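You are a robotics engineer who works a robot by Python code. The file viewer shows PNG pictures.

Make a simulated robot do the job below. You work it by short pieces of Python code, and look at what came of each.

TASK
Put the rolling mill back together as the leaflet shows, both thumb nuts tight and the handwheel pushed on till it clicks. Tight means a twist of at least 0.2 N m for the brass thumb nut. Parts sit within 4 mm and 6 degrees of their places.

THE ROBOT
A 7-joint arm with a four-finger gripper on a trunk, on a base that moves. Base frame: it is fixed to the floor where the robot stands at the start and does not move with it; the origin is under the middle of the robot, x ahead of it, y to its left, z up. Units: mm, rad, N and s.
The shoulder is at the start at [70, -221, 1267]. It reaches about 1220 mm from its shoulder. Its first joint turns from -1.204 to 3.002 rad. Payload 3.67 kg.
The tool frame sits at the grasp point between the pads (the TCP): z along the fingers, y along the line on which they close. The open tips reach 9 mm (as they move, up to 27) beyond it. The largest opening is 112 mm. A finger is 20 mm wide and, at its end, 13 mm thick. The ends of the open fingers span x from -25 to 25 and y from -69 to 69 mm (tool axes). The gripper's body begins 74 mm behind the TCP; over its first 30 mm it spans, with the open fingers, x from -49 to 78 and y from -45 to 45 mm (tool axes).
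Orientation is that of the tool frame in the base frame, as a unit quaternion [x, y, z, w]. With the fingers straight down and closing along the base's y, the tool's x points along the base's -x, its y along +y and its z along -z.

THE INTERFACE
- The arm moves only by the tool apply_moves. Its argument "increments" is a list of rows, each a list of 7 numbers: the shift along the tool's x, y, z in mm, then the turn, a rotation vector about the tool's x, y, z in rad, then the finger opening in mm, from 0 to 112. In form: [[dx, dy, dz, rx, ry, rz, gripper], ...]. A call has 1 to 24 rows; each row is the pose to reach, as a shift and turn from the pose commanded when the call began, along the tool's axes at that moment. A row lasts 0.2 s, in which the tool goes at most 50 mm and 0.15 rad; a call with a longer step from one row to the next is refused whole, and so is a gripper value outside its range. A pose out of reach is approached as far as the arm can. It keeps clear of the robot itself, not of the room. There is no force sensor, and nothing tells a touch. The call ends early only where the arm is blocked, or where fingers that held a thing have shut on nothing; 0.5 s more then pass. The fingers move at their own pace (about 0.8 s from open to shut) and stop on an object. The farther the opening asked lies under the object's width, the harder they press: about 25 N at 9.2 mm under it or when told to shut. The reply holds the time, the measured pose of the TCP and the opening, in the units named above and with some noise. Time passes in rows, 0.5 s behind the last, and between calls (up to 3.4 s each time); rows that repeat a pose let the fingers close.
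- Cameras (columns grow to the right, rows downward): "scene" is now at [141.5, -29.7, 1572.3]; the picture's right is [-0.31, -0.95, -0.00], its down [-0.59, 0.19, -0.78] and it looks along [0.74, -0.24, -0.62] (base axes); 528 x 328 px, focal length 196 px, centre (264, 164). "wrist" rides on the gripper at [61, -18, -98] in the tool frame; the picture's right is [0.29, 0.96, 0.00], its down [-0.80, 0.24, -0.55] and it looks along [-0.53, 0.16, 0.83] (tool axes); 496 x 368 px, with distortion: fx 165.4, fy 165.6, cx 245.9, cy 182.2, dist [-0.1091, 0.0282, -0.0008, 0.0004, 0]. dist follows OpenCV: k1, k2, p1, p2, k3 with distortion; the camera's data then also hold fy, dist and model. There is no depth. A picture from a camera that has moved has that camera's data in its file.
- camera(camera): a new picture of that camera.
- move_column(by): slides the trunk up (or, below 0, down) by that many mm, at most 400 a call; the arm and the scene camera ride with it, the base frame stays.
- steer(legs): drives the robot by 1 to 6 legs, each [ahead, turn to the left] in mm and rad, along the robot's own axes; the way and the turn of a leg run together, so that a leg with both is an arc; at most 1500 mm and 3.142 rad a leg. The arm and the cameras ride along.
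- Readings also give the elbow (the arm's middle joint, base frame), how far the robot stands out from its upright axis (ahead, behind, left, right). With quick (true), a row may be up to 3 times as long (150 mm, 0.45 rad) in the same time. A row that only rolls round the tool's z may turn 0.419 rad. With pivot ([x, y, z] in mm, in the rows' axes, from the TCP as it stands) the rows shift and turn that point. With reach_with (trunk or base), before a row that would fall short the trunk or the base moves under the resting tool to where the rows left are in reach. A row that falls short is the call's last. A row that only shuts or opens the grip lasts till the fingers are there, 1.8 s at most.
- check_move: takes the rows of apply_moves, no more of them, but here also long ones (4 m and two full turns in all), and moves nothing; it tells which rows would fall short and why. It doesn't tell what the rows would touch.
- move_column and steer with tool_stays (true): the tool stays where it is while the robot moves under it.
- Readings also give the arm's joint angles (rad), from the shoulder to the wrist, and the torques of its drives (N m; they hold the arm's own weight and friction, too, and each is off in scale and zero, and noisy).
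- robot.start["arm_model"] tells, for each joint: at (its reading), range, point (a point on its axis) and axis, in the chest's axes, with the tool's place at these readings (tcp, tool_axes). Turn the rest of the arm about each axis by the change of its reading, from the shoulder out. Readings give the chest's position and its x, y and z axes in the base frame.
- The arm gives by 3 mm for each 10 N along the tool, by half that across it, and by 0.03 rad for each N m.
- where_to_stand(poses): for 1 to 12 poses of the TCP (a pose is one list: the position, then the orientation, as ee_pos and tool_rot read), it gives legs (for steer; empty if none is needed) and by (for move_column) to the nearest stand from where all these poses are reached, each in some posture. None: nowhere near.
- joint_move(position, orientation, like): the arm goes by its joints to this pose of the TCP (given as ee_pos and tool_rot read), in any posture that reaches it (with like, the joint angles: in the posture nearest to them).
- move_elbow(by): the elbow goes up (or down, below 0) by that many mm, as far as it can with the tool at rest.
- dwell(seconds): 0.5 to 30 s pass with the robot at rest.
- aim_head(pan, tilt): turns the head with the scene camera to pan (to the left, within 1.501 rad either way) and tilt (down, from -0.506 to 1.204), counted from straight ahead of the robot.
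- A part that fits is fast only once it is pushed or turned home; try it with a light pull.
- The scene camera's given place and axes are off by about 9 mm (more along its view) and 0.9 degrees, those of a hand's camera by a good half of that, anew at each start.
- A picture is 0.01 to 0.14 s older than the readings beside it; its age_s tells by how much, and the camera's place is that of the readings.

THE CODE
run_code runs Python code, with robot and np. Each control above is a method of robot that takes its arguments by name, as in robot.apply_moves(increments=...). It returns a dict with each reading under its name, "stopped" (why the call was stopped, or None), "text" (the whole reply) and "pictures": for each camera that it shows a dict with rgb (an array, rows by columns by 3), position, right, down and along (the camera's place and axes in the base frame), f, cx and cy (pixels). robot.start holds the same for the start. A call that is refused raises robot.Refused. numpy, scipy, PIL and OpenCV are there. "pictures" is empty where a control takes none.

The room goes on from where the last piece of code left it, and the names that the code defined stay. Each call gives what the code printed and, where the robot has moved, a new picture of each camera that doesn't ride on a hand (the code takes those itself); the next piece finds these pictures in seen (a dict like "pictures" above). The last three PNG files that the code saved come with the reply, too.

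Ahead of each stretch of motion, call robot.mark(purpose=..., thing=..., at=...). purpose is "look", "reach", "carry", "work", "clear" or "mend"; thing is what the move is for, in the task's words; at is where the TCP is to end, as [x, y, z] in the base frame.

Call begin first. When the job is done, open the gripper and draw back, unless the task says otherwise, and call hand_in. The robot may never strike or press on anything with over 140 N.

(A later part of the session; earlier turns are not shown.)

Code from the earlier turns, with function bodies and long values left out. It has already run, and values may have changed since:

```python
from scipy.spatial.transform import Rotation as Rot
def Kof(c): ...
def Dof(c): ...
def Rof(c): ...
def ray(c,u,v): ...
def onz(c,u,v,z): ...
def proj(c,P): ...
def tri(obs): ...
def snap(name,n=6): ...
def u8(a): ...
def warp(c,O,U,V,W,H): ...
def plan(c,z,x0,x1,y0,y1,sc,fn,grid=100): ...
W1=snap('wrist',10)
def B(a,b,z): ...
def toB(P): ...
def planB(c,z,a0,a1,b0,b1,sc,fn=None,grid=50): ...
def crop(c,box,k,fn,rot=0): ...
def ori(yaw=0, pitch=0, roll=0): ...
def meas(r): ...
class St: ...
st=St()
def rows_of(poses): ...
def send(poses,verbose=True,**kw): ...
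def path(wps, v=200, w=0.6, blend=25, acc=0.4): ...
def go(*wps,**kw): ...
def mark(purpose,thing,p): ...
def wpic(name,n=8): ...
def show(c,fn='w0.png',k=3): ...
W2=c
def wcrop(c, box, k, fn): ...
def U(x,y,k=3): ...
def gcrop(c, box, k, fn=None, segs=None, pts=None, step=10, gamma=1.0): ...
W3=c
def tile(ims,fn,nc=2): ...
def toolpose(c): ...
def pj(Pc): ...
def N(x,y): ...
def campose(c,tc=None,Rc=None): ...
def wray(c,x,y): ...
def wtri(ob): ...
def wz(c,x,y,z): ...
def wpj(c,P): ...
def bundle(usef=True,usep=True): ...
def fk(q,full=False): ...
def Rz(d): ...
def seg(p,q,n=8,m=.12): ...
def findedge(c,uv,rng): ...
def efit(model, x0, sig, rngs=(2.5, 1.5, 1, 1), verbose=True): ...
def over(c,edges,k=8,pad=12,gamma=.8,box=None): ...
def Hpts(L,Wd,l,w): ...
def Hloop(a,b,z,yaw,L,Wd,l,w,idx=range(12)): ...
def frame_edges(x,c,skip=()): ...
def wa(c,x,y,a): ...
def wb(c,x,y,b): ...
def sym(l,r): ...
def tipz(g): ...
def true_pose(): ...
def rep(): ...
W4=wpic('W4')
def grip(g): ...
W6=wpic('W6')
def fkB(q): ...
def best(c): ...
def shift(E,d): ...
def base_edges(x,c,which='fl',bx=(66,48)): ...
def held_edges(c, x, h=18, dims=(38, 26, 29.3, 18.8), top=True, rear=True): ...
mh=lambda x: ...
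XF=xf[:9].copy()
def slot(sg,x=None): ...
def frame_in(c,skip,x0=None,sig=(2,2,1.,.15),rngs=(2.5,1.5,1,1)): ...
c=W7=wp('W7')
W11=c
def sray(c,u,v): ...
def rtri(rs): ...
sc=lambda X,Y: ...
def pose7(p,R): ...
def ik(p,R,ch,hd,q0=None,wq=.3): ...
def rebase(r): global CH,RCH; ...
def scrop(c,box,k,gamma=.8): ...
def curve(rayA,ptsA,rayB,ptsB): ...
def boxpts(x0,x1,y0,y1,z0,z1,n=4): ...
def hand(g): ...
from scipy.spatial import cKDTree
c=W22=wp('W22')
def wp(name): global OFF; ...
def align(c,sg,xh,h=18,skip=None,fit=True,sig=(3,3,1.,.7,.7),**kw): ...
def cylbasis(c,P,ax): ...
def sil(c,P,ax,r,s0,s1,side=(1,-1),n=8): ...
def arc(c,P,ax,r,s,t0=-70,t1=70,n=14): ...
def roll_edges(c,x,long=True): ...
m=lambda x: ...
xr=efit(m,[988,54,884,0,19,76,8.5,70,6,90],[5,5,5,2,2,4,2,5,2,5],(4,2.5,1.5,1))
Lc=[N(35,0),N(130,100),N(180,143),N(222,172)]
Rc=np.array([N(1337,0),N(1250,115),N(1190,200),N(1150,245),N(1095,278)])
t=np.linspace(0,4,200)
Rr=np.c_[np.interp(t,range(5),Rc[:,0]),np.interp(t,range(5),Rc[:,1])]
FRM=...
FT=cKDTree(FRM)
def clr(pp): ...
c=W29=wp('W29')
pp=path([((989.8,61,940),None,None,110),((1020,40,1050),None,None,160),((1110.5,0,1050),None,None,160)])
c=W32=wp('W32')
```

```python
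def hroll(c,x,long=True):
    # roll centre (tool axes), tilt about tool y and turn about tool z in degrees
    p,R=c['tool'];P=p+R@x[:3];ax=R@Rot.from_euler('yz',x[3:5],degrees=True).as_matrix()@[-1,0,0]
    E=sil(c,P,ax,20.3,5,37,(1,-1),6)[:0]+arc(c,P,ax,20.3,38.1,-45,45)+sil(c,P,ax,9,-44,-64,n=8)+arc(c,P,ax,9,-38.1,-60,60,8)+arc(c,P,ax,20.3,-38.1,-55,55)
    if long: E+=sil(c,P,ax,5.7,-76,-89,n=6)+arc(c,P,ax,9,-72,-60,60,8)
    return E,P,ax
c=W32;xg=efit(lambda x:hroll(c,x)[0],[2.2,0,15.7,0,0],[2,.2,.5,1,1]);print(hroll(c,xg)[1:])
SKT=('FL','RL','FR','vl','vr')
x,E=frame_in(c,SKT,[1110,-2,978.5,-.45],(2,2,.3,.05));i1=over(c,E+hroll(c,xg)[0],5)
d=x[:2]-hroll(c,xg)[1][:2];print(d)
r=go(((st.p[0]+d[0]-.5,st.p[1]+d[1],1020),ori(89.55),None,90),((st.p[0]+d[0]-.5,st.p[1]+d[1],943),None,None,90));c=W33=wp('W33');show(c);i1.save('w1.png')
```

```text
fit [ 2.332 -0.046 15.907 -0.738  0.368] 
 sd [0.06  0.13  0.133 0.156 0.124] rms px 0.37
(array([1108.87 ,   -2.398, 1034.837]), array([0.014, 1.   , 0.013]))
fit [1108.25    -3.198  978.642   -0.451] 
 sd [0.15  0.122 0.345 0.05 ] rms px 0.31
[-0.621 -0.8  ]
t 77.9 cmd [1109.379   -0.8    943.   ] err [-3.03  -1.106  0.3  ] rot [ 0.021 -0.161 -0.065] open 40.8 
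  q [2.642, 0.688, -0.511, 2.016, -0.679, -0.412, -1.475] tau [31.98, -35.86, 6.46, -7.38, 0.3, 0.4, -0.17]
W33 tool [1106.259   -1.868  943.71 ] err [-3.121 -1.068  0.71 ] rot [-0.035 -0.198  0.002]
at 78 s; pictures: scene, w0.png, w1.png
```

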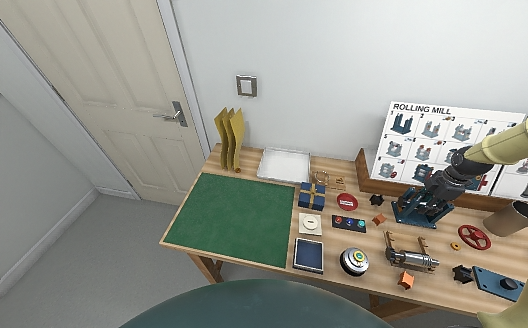

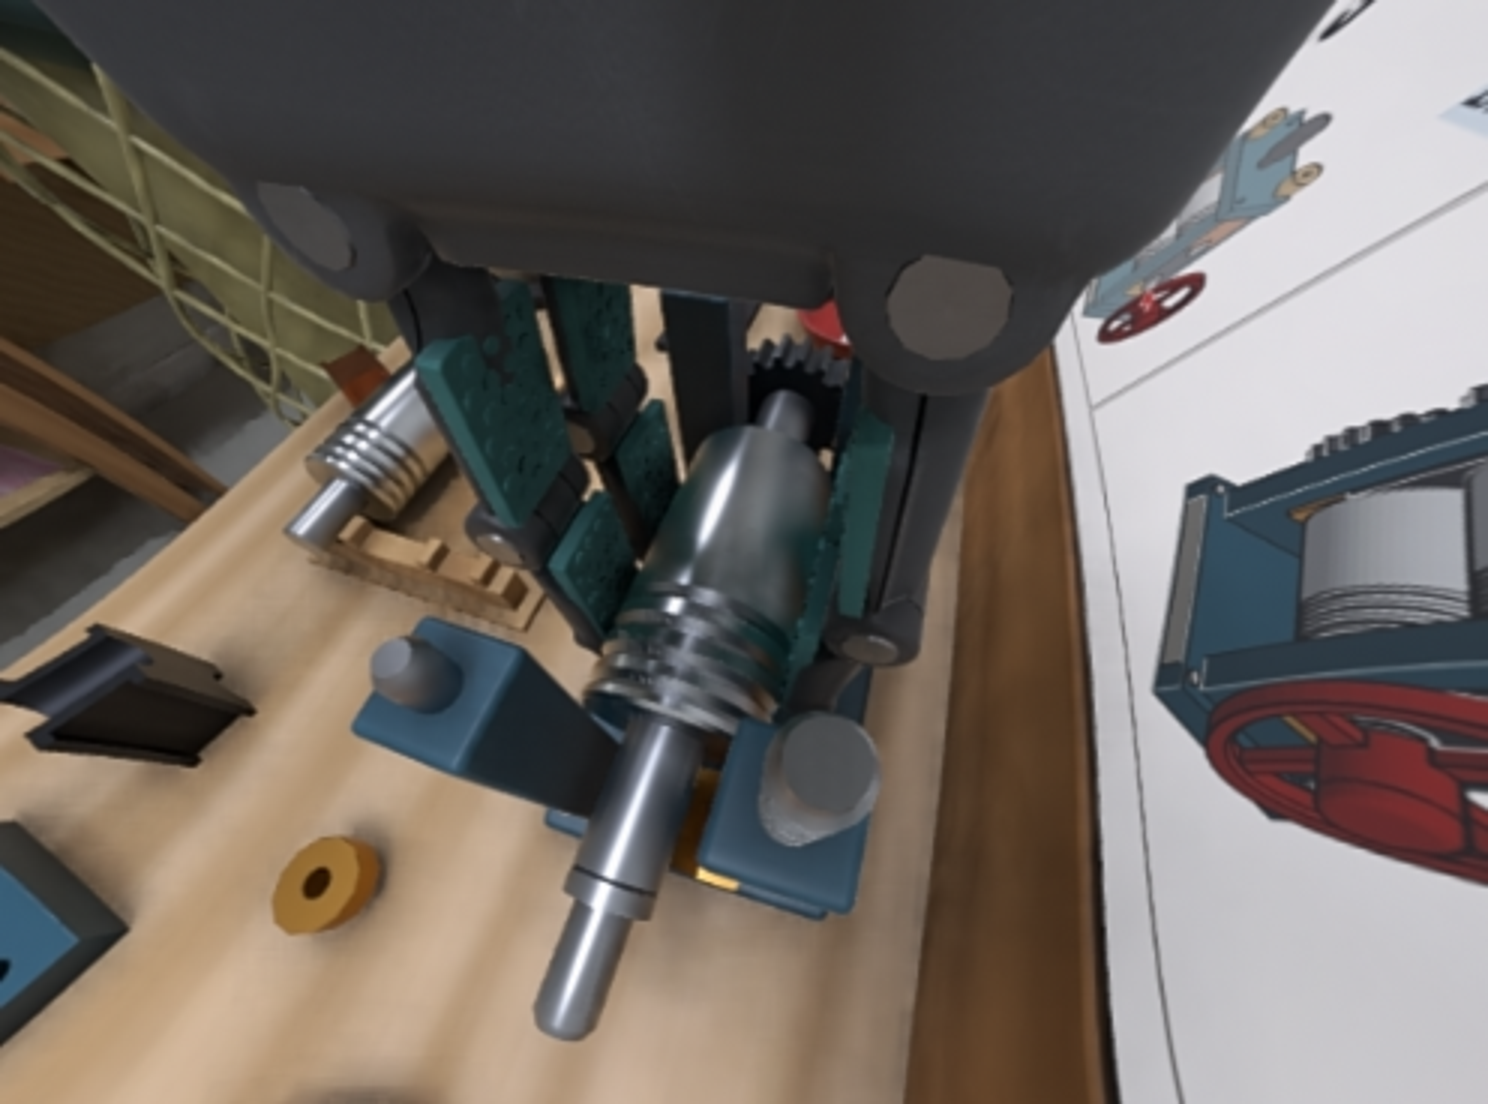

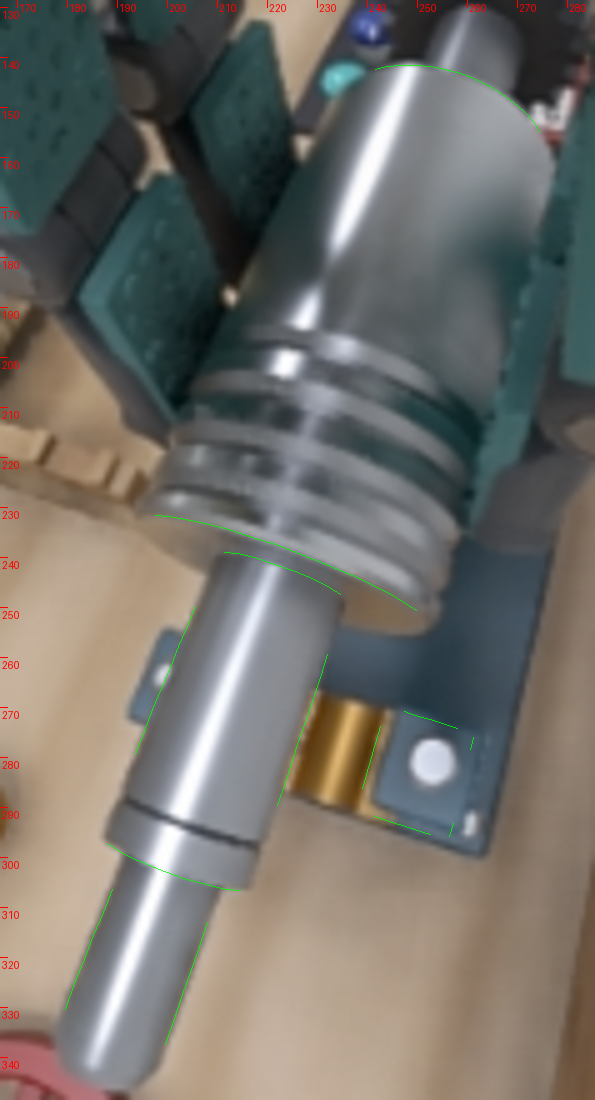

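```python
def right_edges(c,x):
    T=lambda p:Rz(x[3])@np.array(p,float)+x[:3];h=XF[4]/2;E=[]
    for p,q in(([17,-h-9,-.5],[31,-h-9,-.5]),([32.3,-h-8,-.5],[32.3,-h-2,-.5]),([15.5,-h-8,-.5],[15.5,-h+8,-.5]),([-31,-h-9,-.5],[-17,-h-9,-.5]),([-31,-h+9,-.5],[-17,-h+9,-.5]),([-15.5,-h-9,-3],[-15.5,-h-9,-35]),([-15.5,-h+9,-3],[-15.5,-h+9,-20]),([-32.3,-h-8.5,-.3],[-32.3,-h-4,-.3])):
        E.append((c,seg(T(p),T(q),8)))
    t=np.radians(np.linspace(-150,100,16));E.append((c,np.array([T([24+3.7*np.cos(k),-h+3.7*np.sin(k),27.3]) for k in t[4:]])))
    return E
print(wz(c,275.5,255.5,1005.5),wz(c,131,219,988),wz(c,232,287.5,978),wz(c,283.5,304.5,978),wz(c,117.5,243,978),wz(c,142,205.5,978))
x=efit(lambda x:right_edges(c,x)[:-1],[1109.3,-2.5,978.3,-.45],(2,2,1,.3),(4,2.5,1.5,1));E,P,ax=hroll(c,xg);print(P,ax,x[:2]-P[:2]);over(c,right_edges(c,x)+E,5).save('w0.png')
```

```text
[1132.449  -55.499 1005.5  ] [1085.836  -54.744  988.   ] [1123.967  -63.451  978.   ] [1140.775  -63.698  978.   ] [1078.106  -63.061  978.   ] [1078.179  -46.693  978.   ]
fit [1109.552   -2.914  976.229   -1.768] 
 sd [0.091 0.035 0.113 0.083] rms px 0.37
[1106.341   -4.21   927.804] [0.014 1.    0.012] [3.211 1.297]
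at 78 s; pictures: w0.png
```

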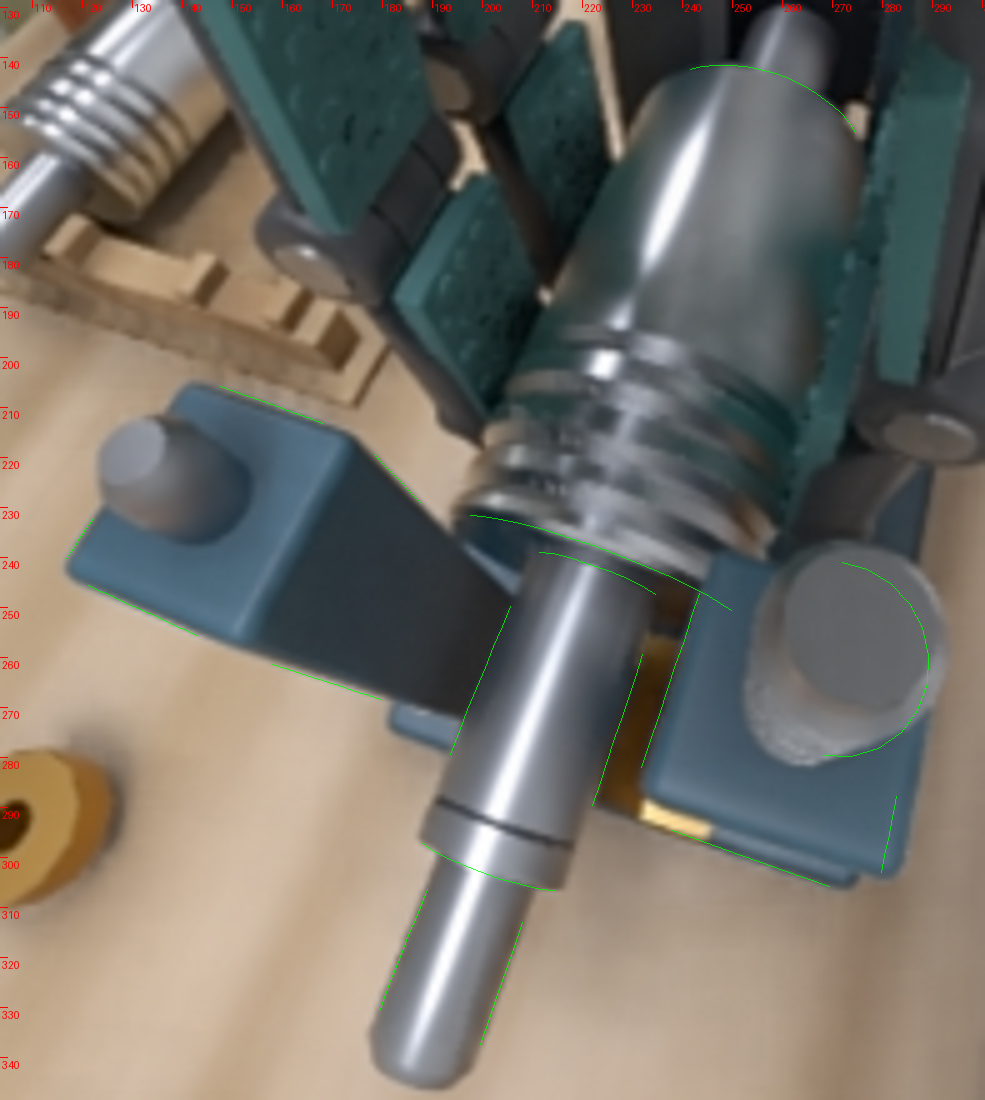

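```python
r=go((st.p+[3.0,1.5,-3],ori(89.8,0,-.4),None,15),(st.p+[3.0,1.5,-14],None,None,30));c=wp('W34');print(hroll(c,xg)[1:]);show(c,'w1.png',2)
if abs(c['tool'][0][2]-st.p[2])<2:
    d=np.array([1109.6,-2.5])-hroll(c,xg)[1][:2];print(d)
    r=go(((st.p[0]+.7*d[0],st.p[1]+.7*d[1],917),None,None,25));c=wp('W35');print(hroll(c,xg)[1:]);show(c)
```

```text
t 80.2 cmd [1112.379    0.7    929.   ] err [-0.327  0.062  0.8  ] rot [ 0.491 -0.071 -0.315] open 40.8 
  q [2.604, 0.693, -0.49, 2.004, -0.681, -0.394, -1.466] tau [33.02, -34.01, 6.63, -7.61, 0.26, 0.44, -0.2]
W34 tool [1111.667    1.125  930.437] err [-0.712  0.425  1.437] rot [ 0.393 -0.198 -0.21 ]
(array([1111.751,   -1.209,  914.53 ]), array([0.014, 1.   , 0.013]))
[-2.151 -1.291]
t 81.5 cmd [1110.874   -0.204  917.   ] err [-0.341  0.454  2.5  ] rot [ 0.421 -0.161 -0.223] open 40.8 
  q [2.578, 0.696, -0.483, 2.0, -0.684, -0.374, -1.461] tau [32.45, -33.86, 6.5, -8.01, 0.31, 0.59, -0.07]
W35 tool [1110.807    1.315  919.233] err [-0.066  1.519  2.233] rot [ 0.352 -0.25  -0.2  ]
(array([1110.906,   -1.031,  903.328]), array([0.013, 1.   , 0.012]))
at 82 s; pictures: scene, w1.png, w0.png
```

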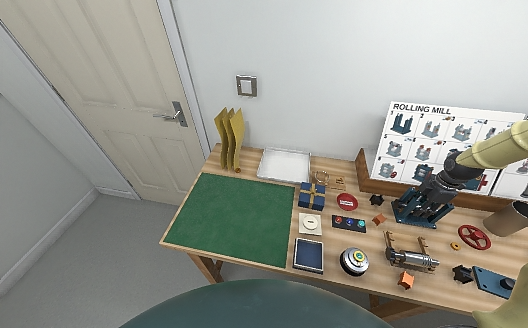

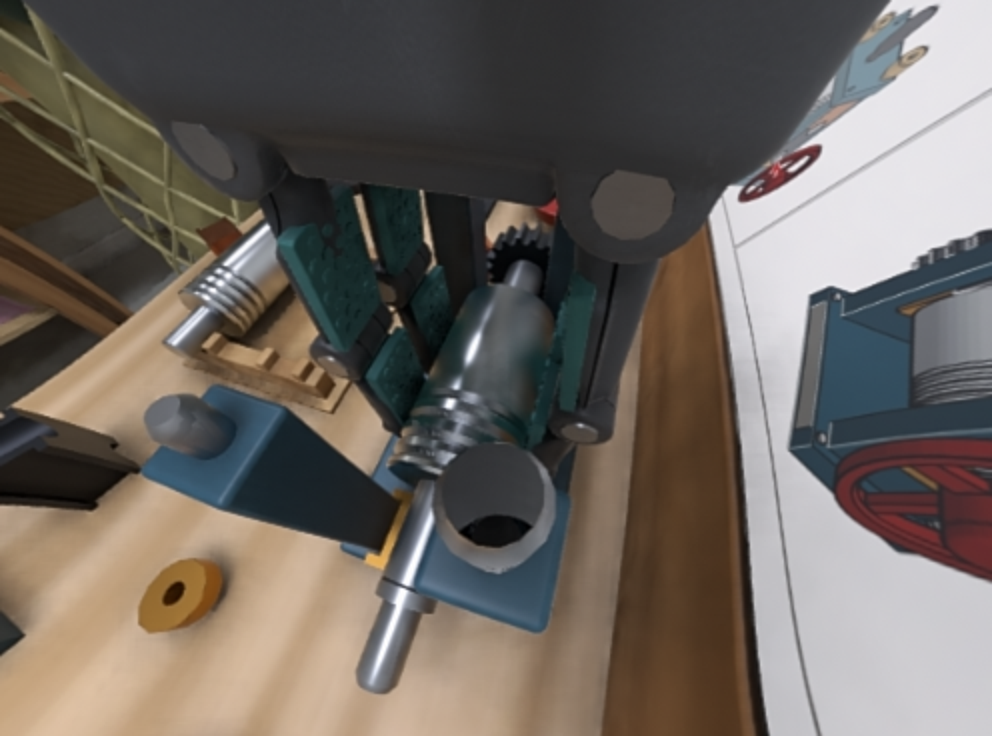

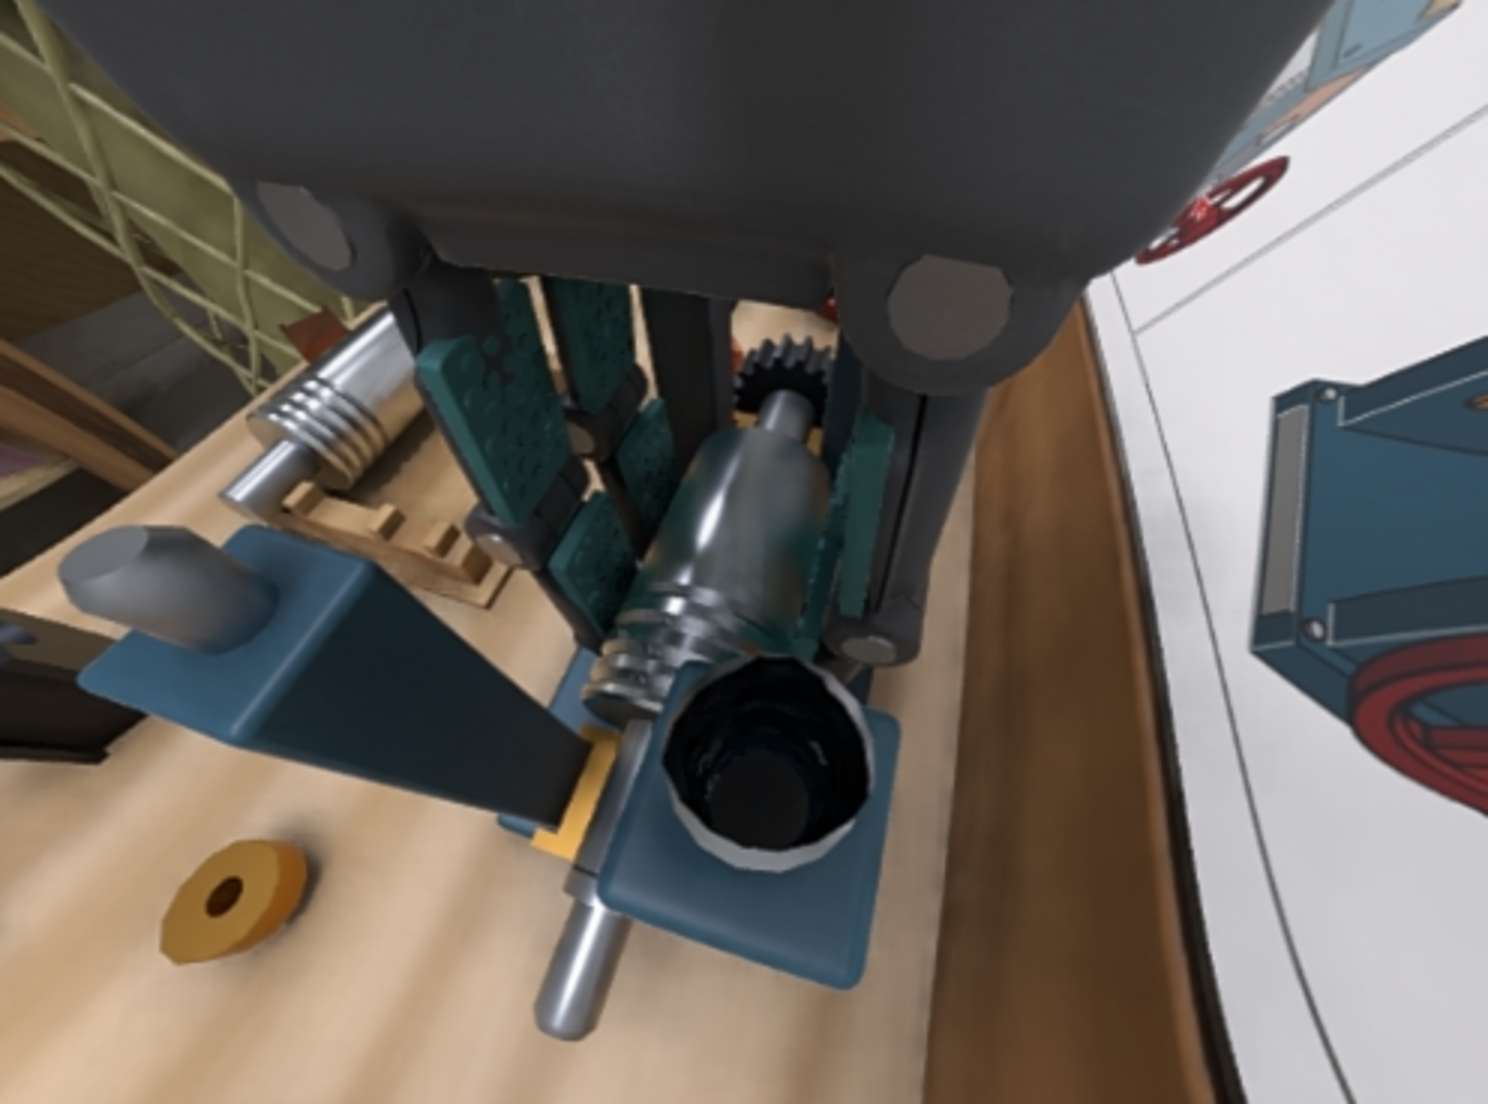

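```python
mark('clear','lower roll',(1110.5,0,1042))
r=grip(52);c=wp('W36');show(c,'w1.png',2)
x=efit(lambda x:[hroll(c,x)[0][i] for i in(0,5,6)],xg,[2,2,2,1,1]);print(hroll(c,x)[1:])
def Htop(c,x,idx=range(12)): return [(c,e) for e in Hloop(x[0],x[1],x[2],x[3],38,26,29.3,18.8,idx)]
print('A',wz(W2,*N(615,648),893),wz(W7,140,183,893),wz(W1,*N(842,615),893))
print('Cu1',wz(W22,*N(548,779),882),wz(W1,*N(813,708),882),wz(W6,*N(368,708),882),'Cu2',wz(W1,*N(801,1012),882),wz(W3,*N(385,553),882),wz(W4,*N(270,437),882))
print('stand',wz(W2,*N(588,623),850),wz(W29,*N(1175,560),850),wz(W11,*N(1000,680),850),wtri({'W2':N(578,543),'W29':N(1350,433)}))
tile([gcrop(W2,(188,203,222,240),12,gamma=.5),gcrop(W7,(125,168,172,208),11,gamma=.5),gcrop(W1,(263,190,297,222),13,gamma=.5),gcrop(W29,(348,172,402,225),9,gamma=.5)],'w0.png')
```

```text
t 83.2 cmd [1110.874   -0.204  917.   ] err [-0.02   1.576  1.1  ] rot [-0.061 -0.225 -0.314] open 52.0 
  q [2.569, 0.691, -0.483, 1.998, -0.686, -0.368, -1.456] tau [27.57, -29.58, 5.78, -6.08, 0.21, 0.41, -0.14]
W36 tool [1111.262    0.69   917.934] err [0.388 0.893 0.934] rot [-0.113 -0.274 -0.267]
fit [ 3.202  0.257 15.065 -0.57   0.107] 
 sd [1.383 0.319 1.142 0.767 0.221] rms px 0.24
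(array([1111.05 ,   -2.645,  902.897]), array([0.01 , 1.   , 0.001]))
A [1143.687  130.445  893.   ] [1140.024  134.966  893.   ] [1139.83   132.402  893.   ]
Cu1 [1055.9    136.569  882.   ] [1053.079  138.542  882.   ] [1058.717  136.265  882.   ] Cu2 [850.899  98.985 882.   ] [849.783  92.385 882.   ] [848.987  91.01  882.   ]
stand [1194.154  185.74   850.   ] [1189.834  183.516  850.   ] [1183.35 -200.31  850.  ] [1191.822  183.193  938.439]
at 83 s; pictures: scene, w1.png, w0.png
```

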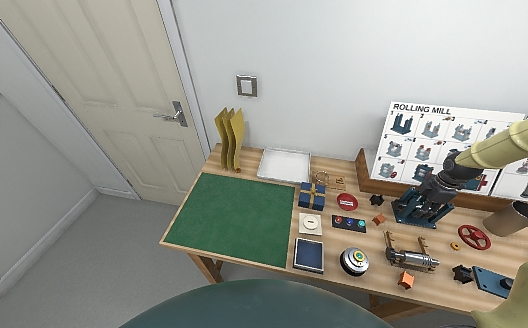

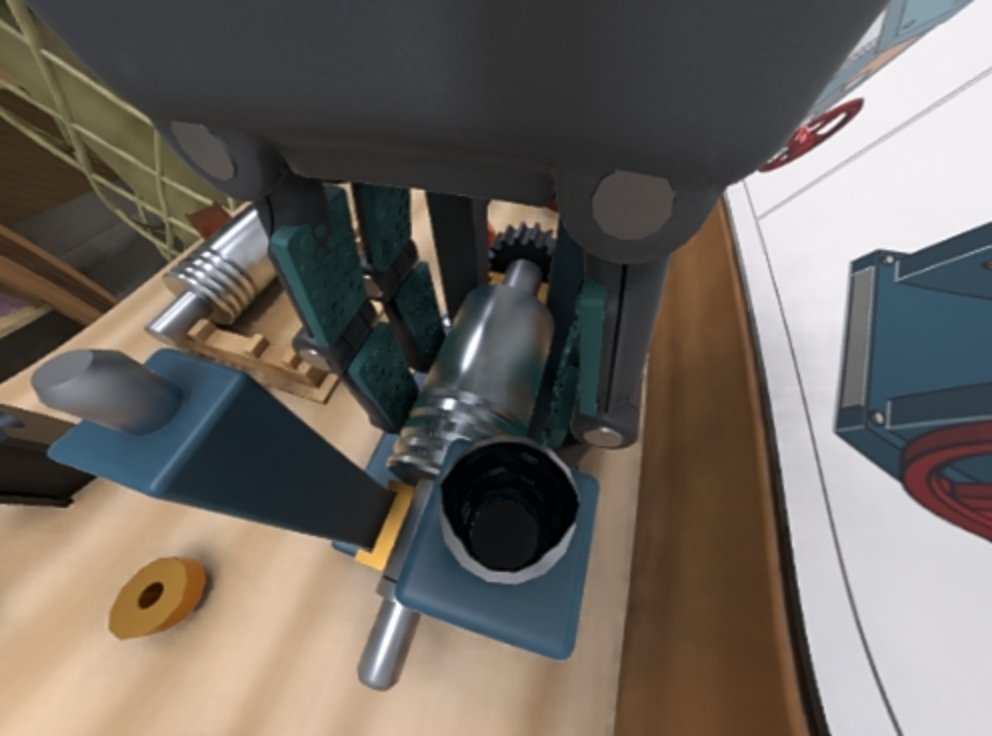

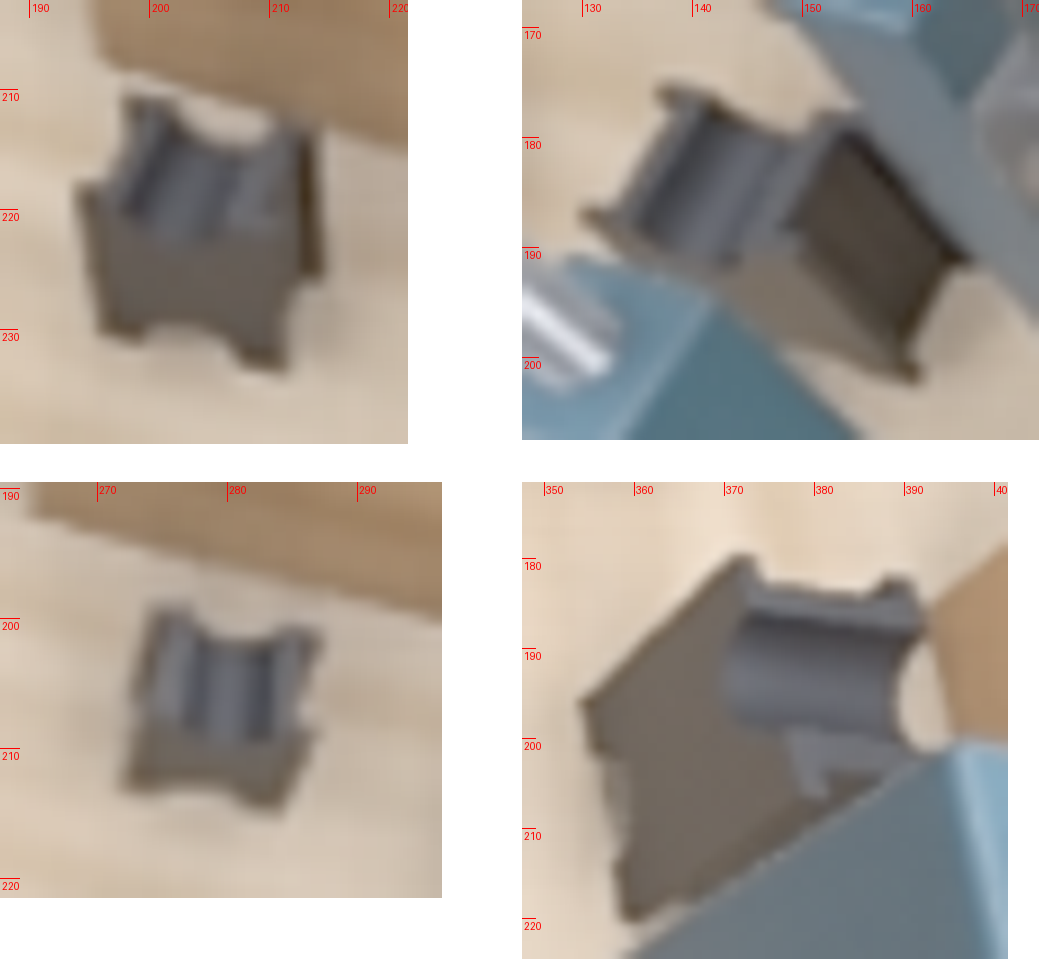

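```python
pts=[wtri(o) for o in({'W2':(193.6,217.8),'W7':(129.5,186.5),'W29':(371,179.6)},{'W2':(197.7,210.5),'W7':(137.2,174.6),'W29':(391,182.3)},{'W2':(196,230.7),'W29':(353.8,196)},{'W2':(211.6,234),'W7':(161,202.6),'W29':(358.5,221)})];print(np.array(pts))
u=pts[2]-pts[3];yA=np.degrees(np.arctan2(u[1],u[0]));cA=(pts[1]+pts[3])/2;print(yA,cA)
pp=path([((1110.9,-.2,1045),None,None,150),((cA[0]-5,cA[1]-12,1045),ori(yA),46,160),((cA[0],cA[1],1020),None,None,120),((cA[0],cA[1],955),None,None,120)]);print(clr(pp))
r=send(pp[:0] or pp) if False else None
```

```text
[[1129.238  149.832  891.632]
 [1154.192  153.153  890.655]
 [1124.937  145.665  855.174]
 [1132.777  111.633  848.903]]
102.97304567708852 [1143.484  132.393  869.779]
[2, 14, 17, 17, 24, 15, 13, 15, 26, 43, 43, 42, 42, 39, 39]
at 83 s; pictures: none, as the robot has not moved
```

```python
mark('reach','first black spacer block',(1145,132.7,903))
pp=path([((1110.9,-.2,1045),None,None,150),((1140,120,1045),ori(100),37,160),((1145.5,132.7,1020),None,None,120),((1145.5,132.7,950),None,None,120)])
r=send(pp);c=W37=wp('W37');show(c)
xa=efit(lambda x:Htop(c,x),[1145,132.7,892,100],[3,3,.7,4],(3,2,1));over(c,Htop(c,xa),10,gamma=.5).save('w1.png')
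```

```text
t 86.4 cmd [1145.5  132.7  950. ] err [ 0.458 -0.47   3.   ] rot [-0.026 -0.255 -0.094] open 36.7 
  q [2.522, 0.536, -0.284, 2.056, -0.661, -0.393, -1.424] tau [33.6, -22.98, 5.57, -4.71, 0.14, 0.6, -0.08]
W37 tool [1145.219  132.8    952.639] err [-0.281  0.1    2.639] rot [ 0.031 -0.239 -0.144]
fit [1143.12   132.937  891.633   95.507] 
 sd [0.178 0.273 0.614 0.338] rms px 0.34
at 86 s; pictures: scene, w0.png, w1.png
```

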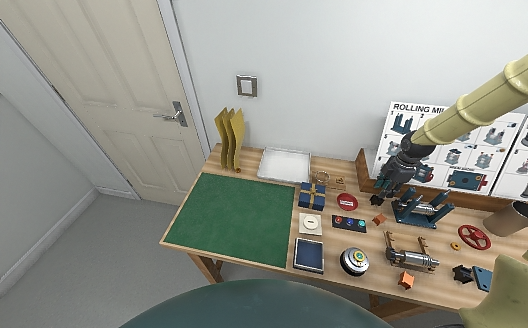

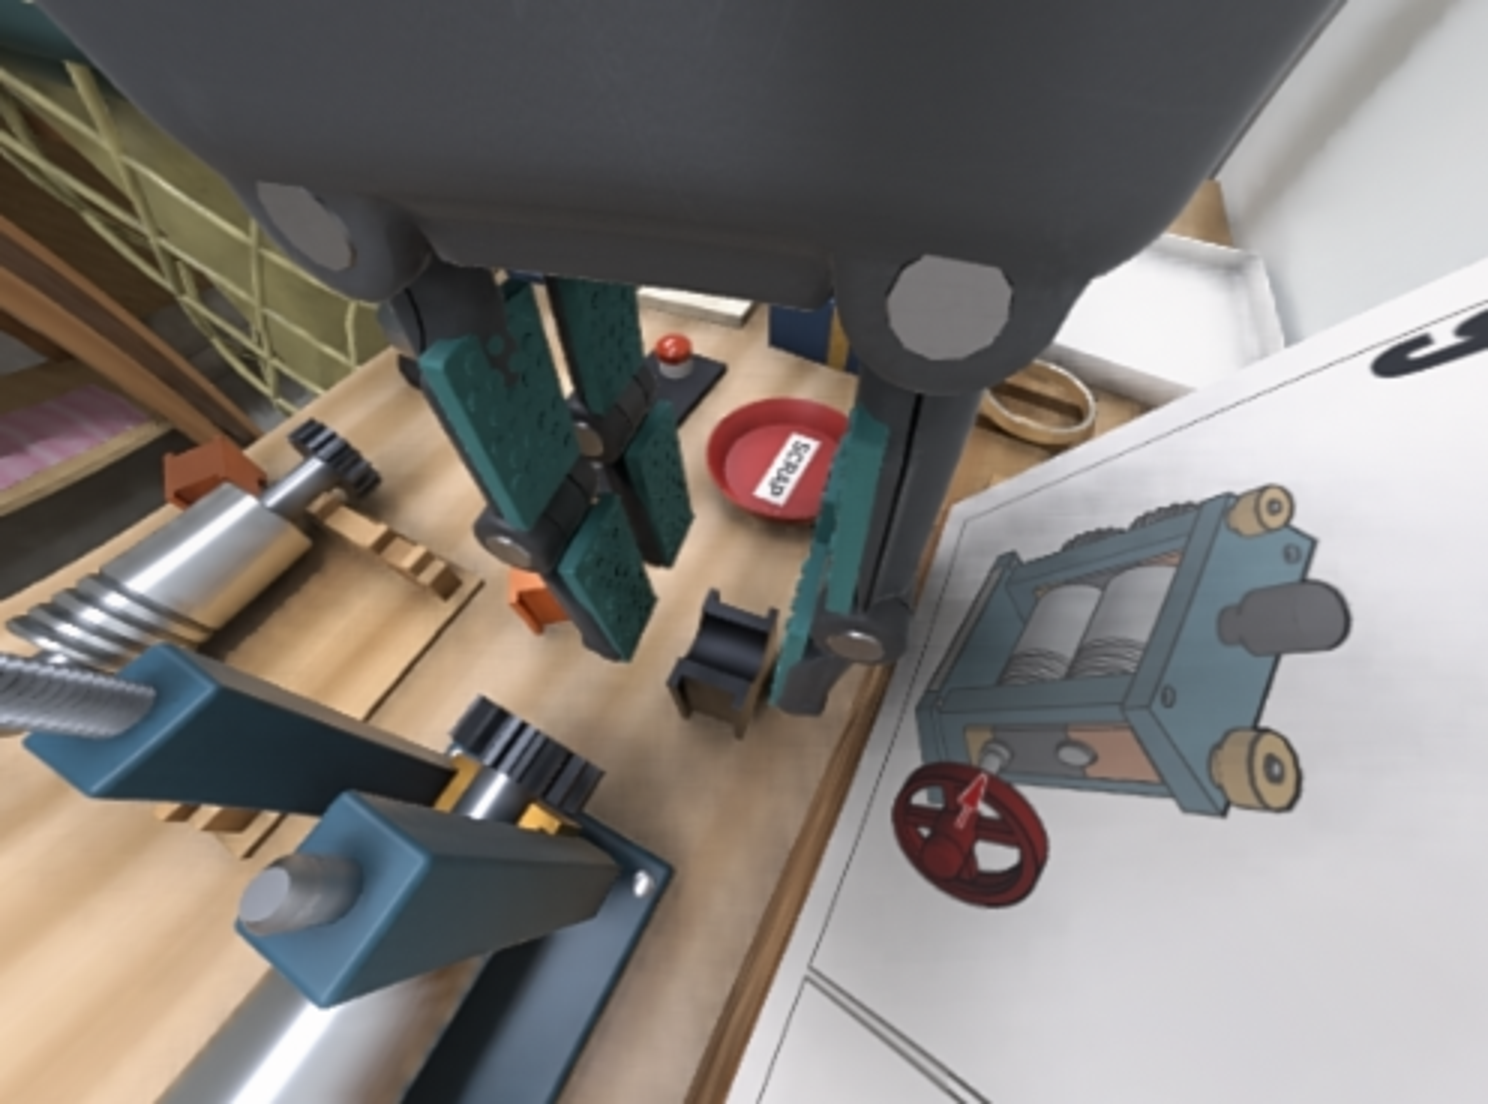

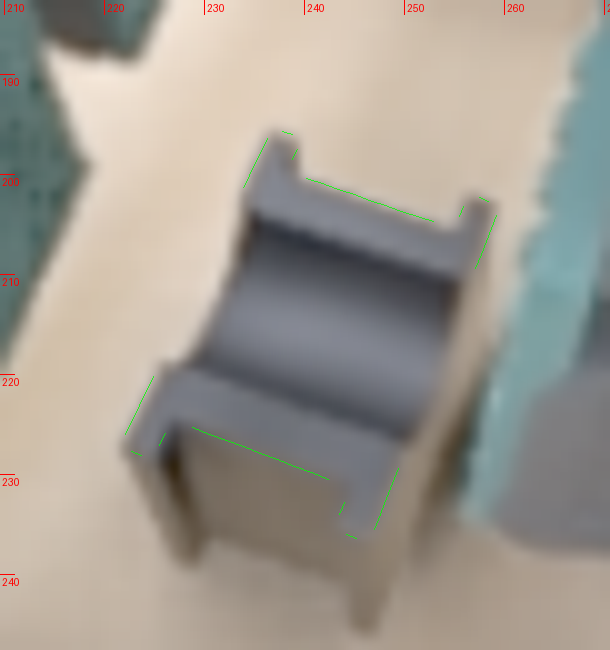

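```python
print('stand edge',wa(c,*N(940,530),1190),wz(c,*N(868,690),850),wz(c,*N(690,1100),850))
r=go(((1143.4,132.8,932),ori(95.6),None,60),((1143.4,132.8,900),None,None,70));c=wp('W38');show(c,'w1.png',2)
if np.linalg.norm(c['tool'][0]-st.p)<4:
    r=grip(12);c=W39=wp('W39')
    mark('carry','first black spacer block',(1110,50,955))
    r=go(((1140,133,960),None,None,130),((1120,120,1062),ori(45),None,150),((1110,50,1068),ori(-.45),None,150),((1110,50,1058),None,None,80),w=.7)
    c=W40=wp('W40');show(c)
```

```text
stand edge [1190.     163.006  949.179] [1195.32   156.049  850.   ] [1191.436   14.65   850.   ]
t 87.9 cmd [1143.4  132.8  900. ] err [-2.5    0.145  0.1  ] rot [ 0.283 -0.196  0.167] open 36.7 
  q [2.407, 0.531, -0.272, 2.033, -0.646, -0.3, -1.361] tau [35.55, -20.93, 3.91, -4.69, 0.23, 0.53, -0.07]
W38 tool [1142.416  132.824  900.927] err [-0.984  0.024  0.927] rot [ 0.158 -0.248  0.209]
t 88.7 cmd [1143.4  132.8  900. ] err [-1.037 -0.291  1.2  ] rot [ 0.348 -0.101  0.167] open 25.9 
  q [2.409, 0.532, -0.272, 2.033, -0.646, -0.304, -1.363] tau [35.49, -20.84, 5.16, -5.23, 0.37, 0.6, -0.08]
W39 tool [1142.822  132.49   901.423] err [-0.578 -0.31   1.423] rot [ 0.203 -0.142  0.211]
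t 92.6 cmd [1110.   50. 1058.] err [-1.932 -0.404  0.5  ] rot [-0.227 -0.029  0.174] open 25.9 
  q [2.67, 0.319, -0.604, 2.087, 0.054, -0.489, -0.464] tau [30.67, -22.76, 0.44, -8.89, 0.32, 0.34, -0.05]
W40 tool [1108.255   50.003 1058.854] err [-1.745  0.003  0.854] rot [-0.252 -0.121  0.164]
at 93 s; pictures: scene, w1.png, w0.png
```

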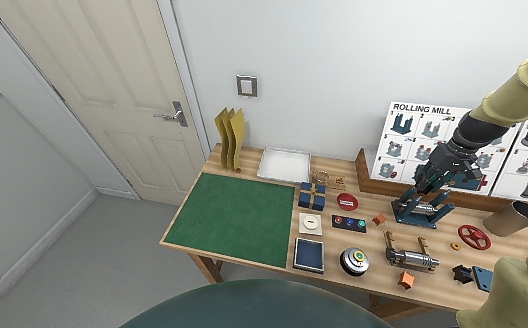

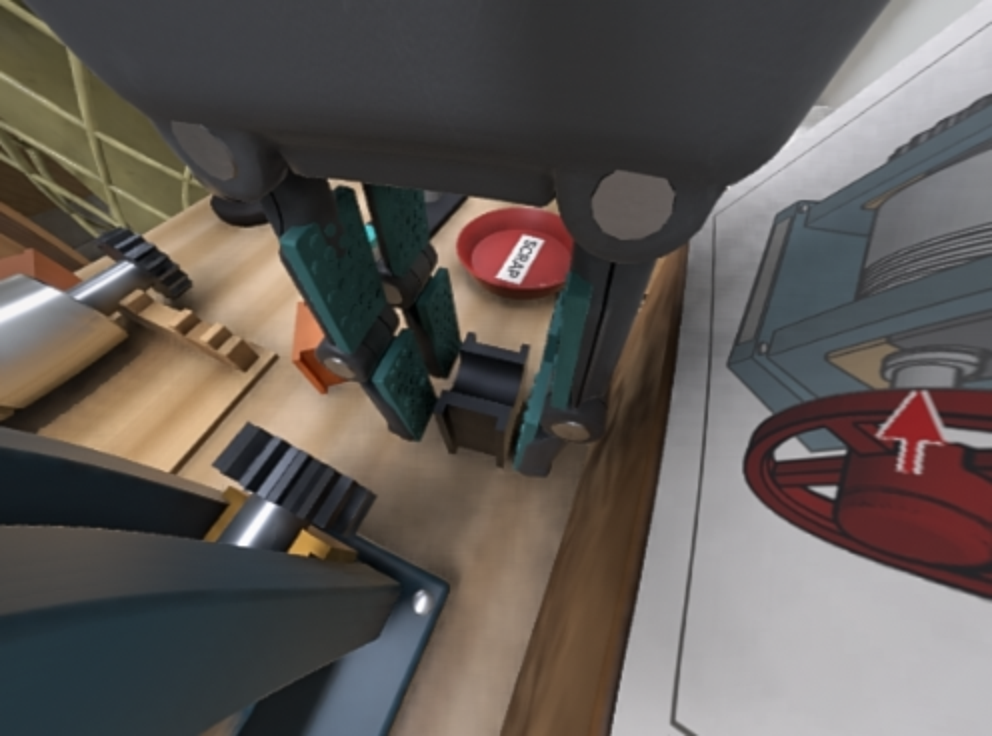

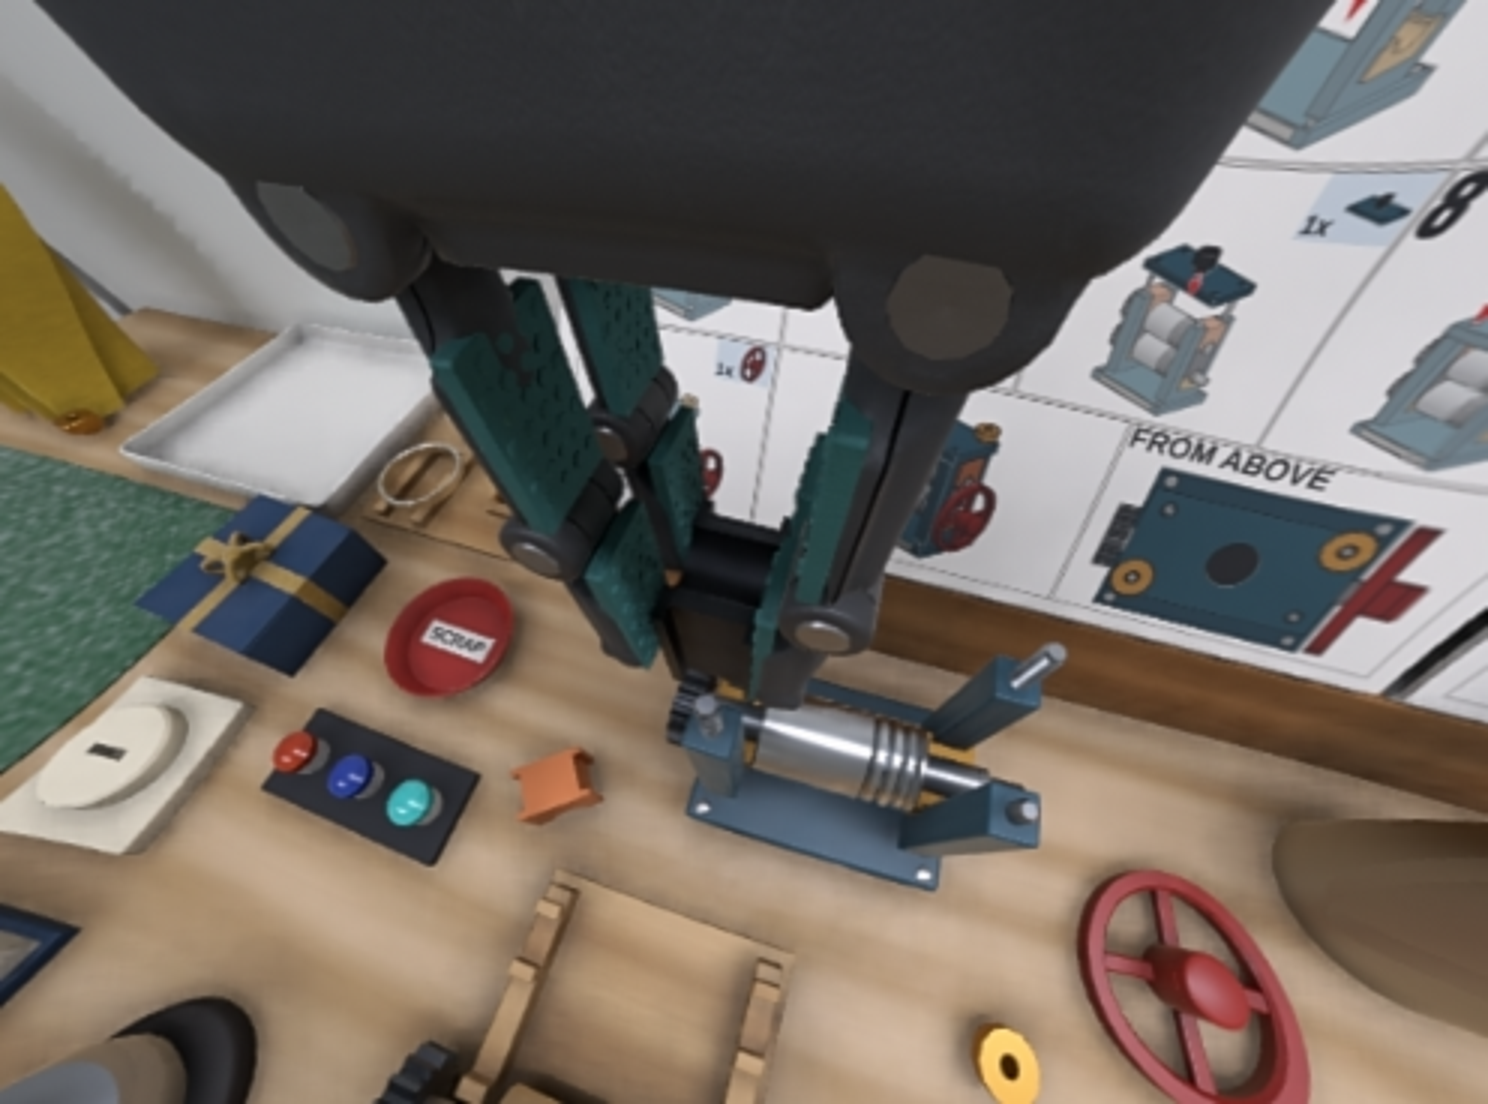

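```python
XF[:4]=[1109.9,-2.0,978.5,-.45]
xh=efit(lambda x:held_edges(W39,x,41.7),[.3,-.1,-9.8,0,0],(3,.15,.5,.5,.5));i1=over(W39,held_edges(W39,xh,41.7),9,gamma=.5)
d,xh,E=align(c,1,xh,41.7,fit=False);i2=over(c,held_edges(c,xh,41.7),9,gamma=.5);tile([i1,i2],'w1.png')
r=go((st.p+[.6*d[0],.6*d[1],d[2]+3.5],ori(-.55,-.1,.15),None,70))
c=wp('W41');d,xh,E=align(c,1,xh,41.7,fit=False);over(c,E,7,gamma=.6).save('w0.png')
```

```text
fit [ 1.085 -0.058 -9.886  0.322  0.271] 
 sd [0.181 0.122 0.304 0.396 0.21 ] rms px 0.25
fit [1109.628   -2.806  978.078   -0.5  ] 
 sd [0.088 0.099 0.301 0.075] rms px 0.32
slot - block bottom [  0.834  -0.038 -29.193] block rot [-0.252  0.15   0.036]
t 93.8 cmd [1110.501   49.977 1032.307] err [-1.733  1.256  2.293] rot [ 0.063  0.043 -0.18 ] open 25.9 
  q [2.632, 0.349, -0.586, 2.082, 0.061, -0.454, -0.461] tau [31.0, -23.33, 0.36, -8.19, 0.26, 0.44, 0.0]
W41 tool [1109.674   51.874 1034.582] err [-0.826  1.896  2.275] rot [ 0.132 -0.07  -0.21 ]
fit [1109.553   -2.087  978.531   -0.404] 
 sd [0.078 0.091 0.239 0.068] rms px 0.38
slot - block bottom [-0.612 -1.662 -4.465] block rot [ 0.283  0.301 -0.436]
at 94 s; pictures: scene, w1.png, w0.png
```

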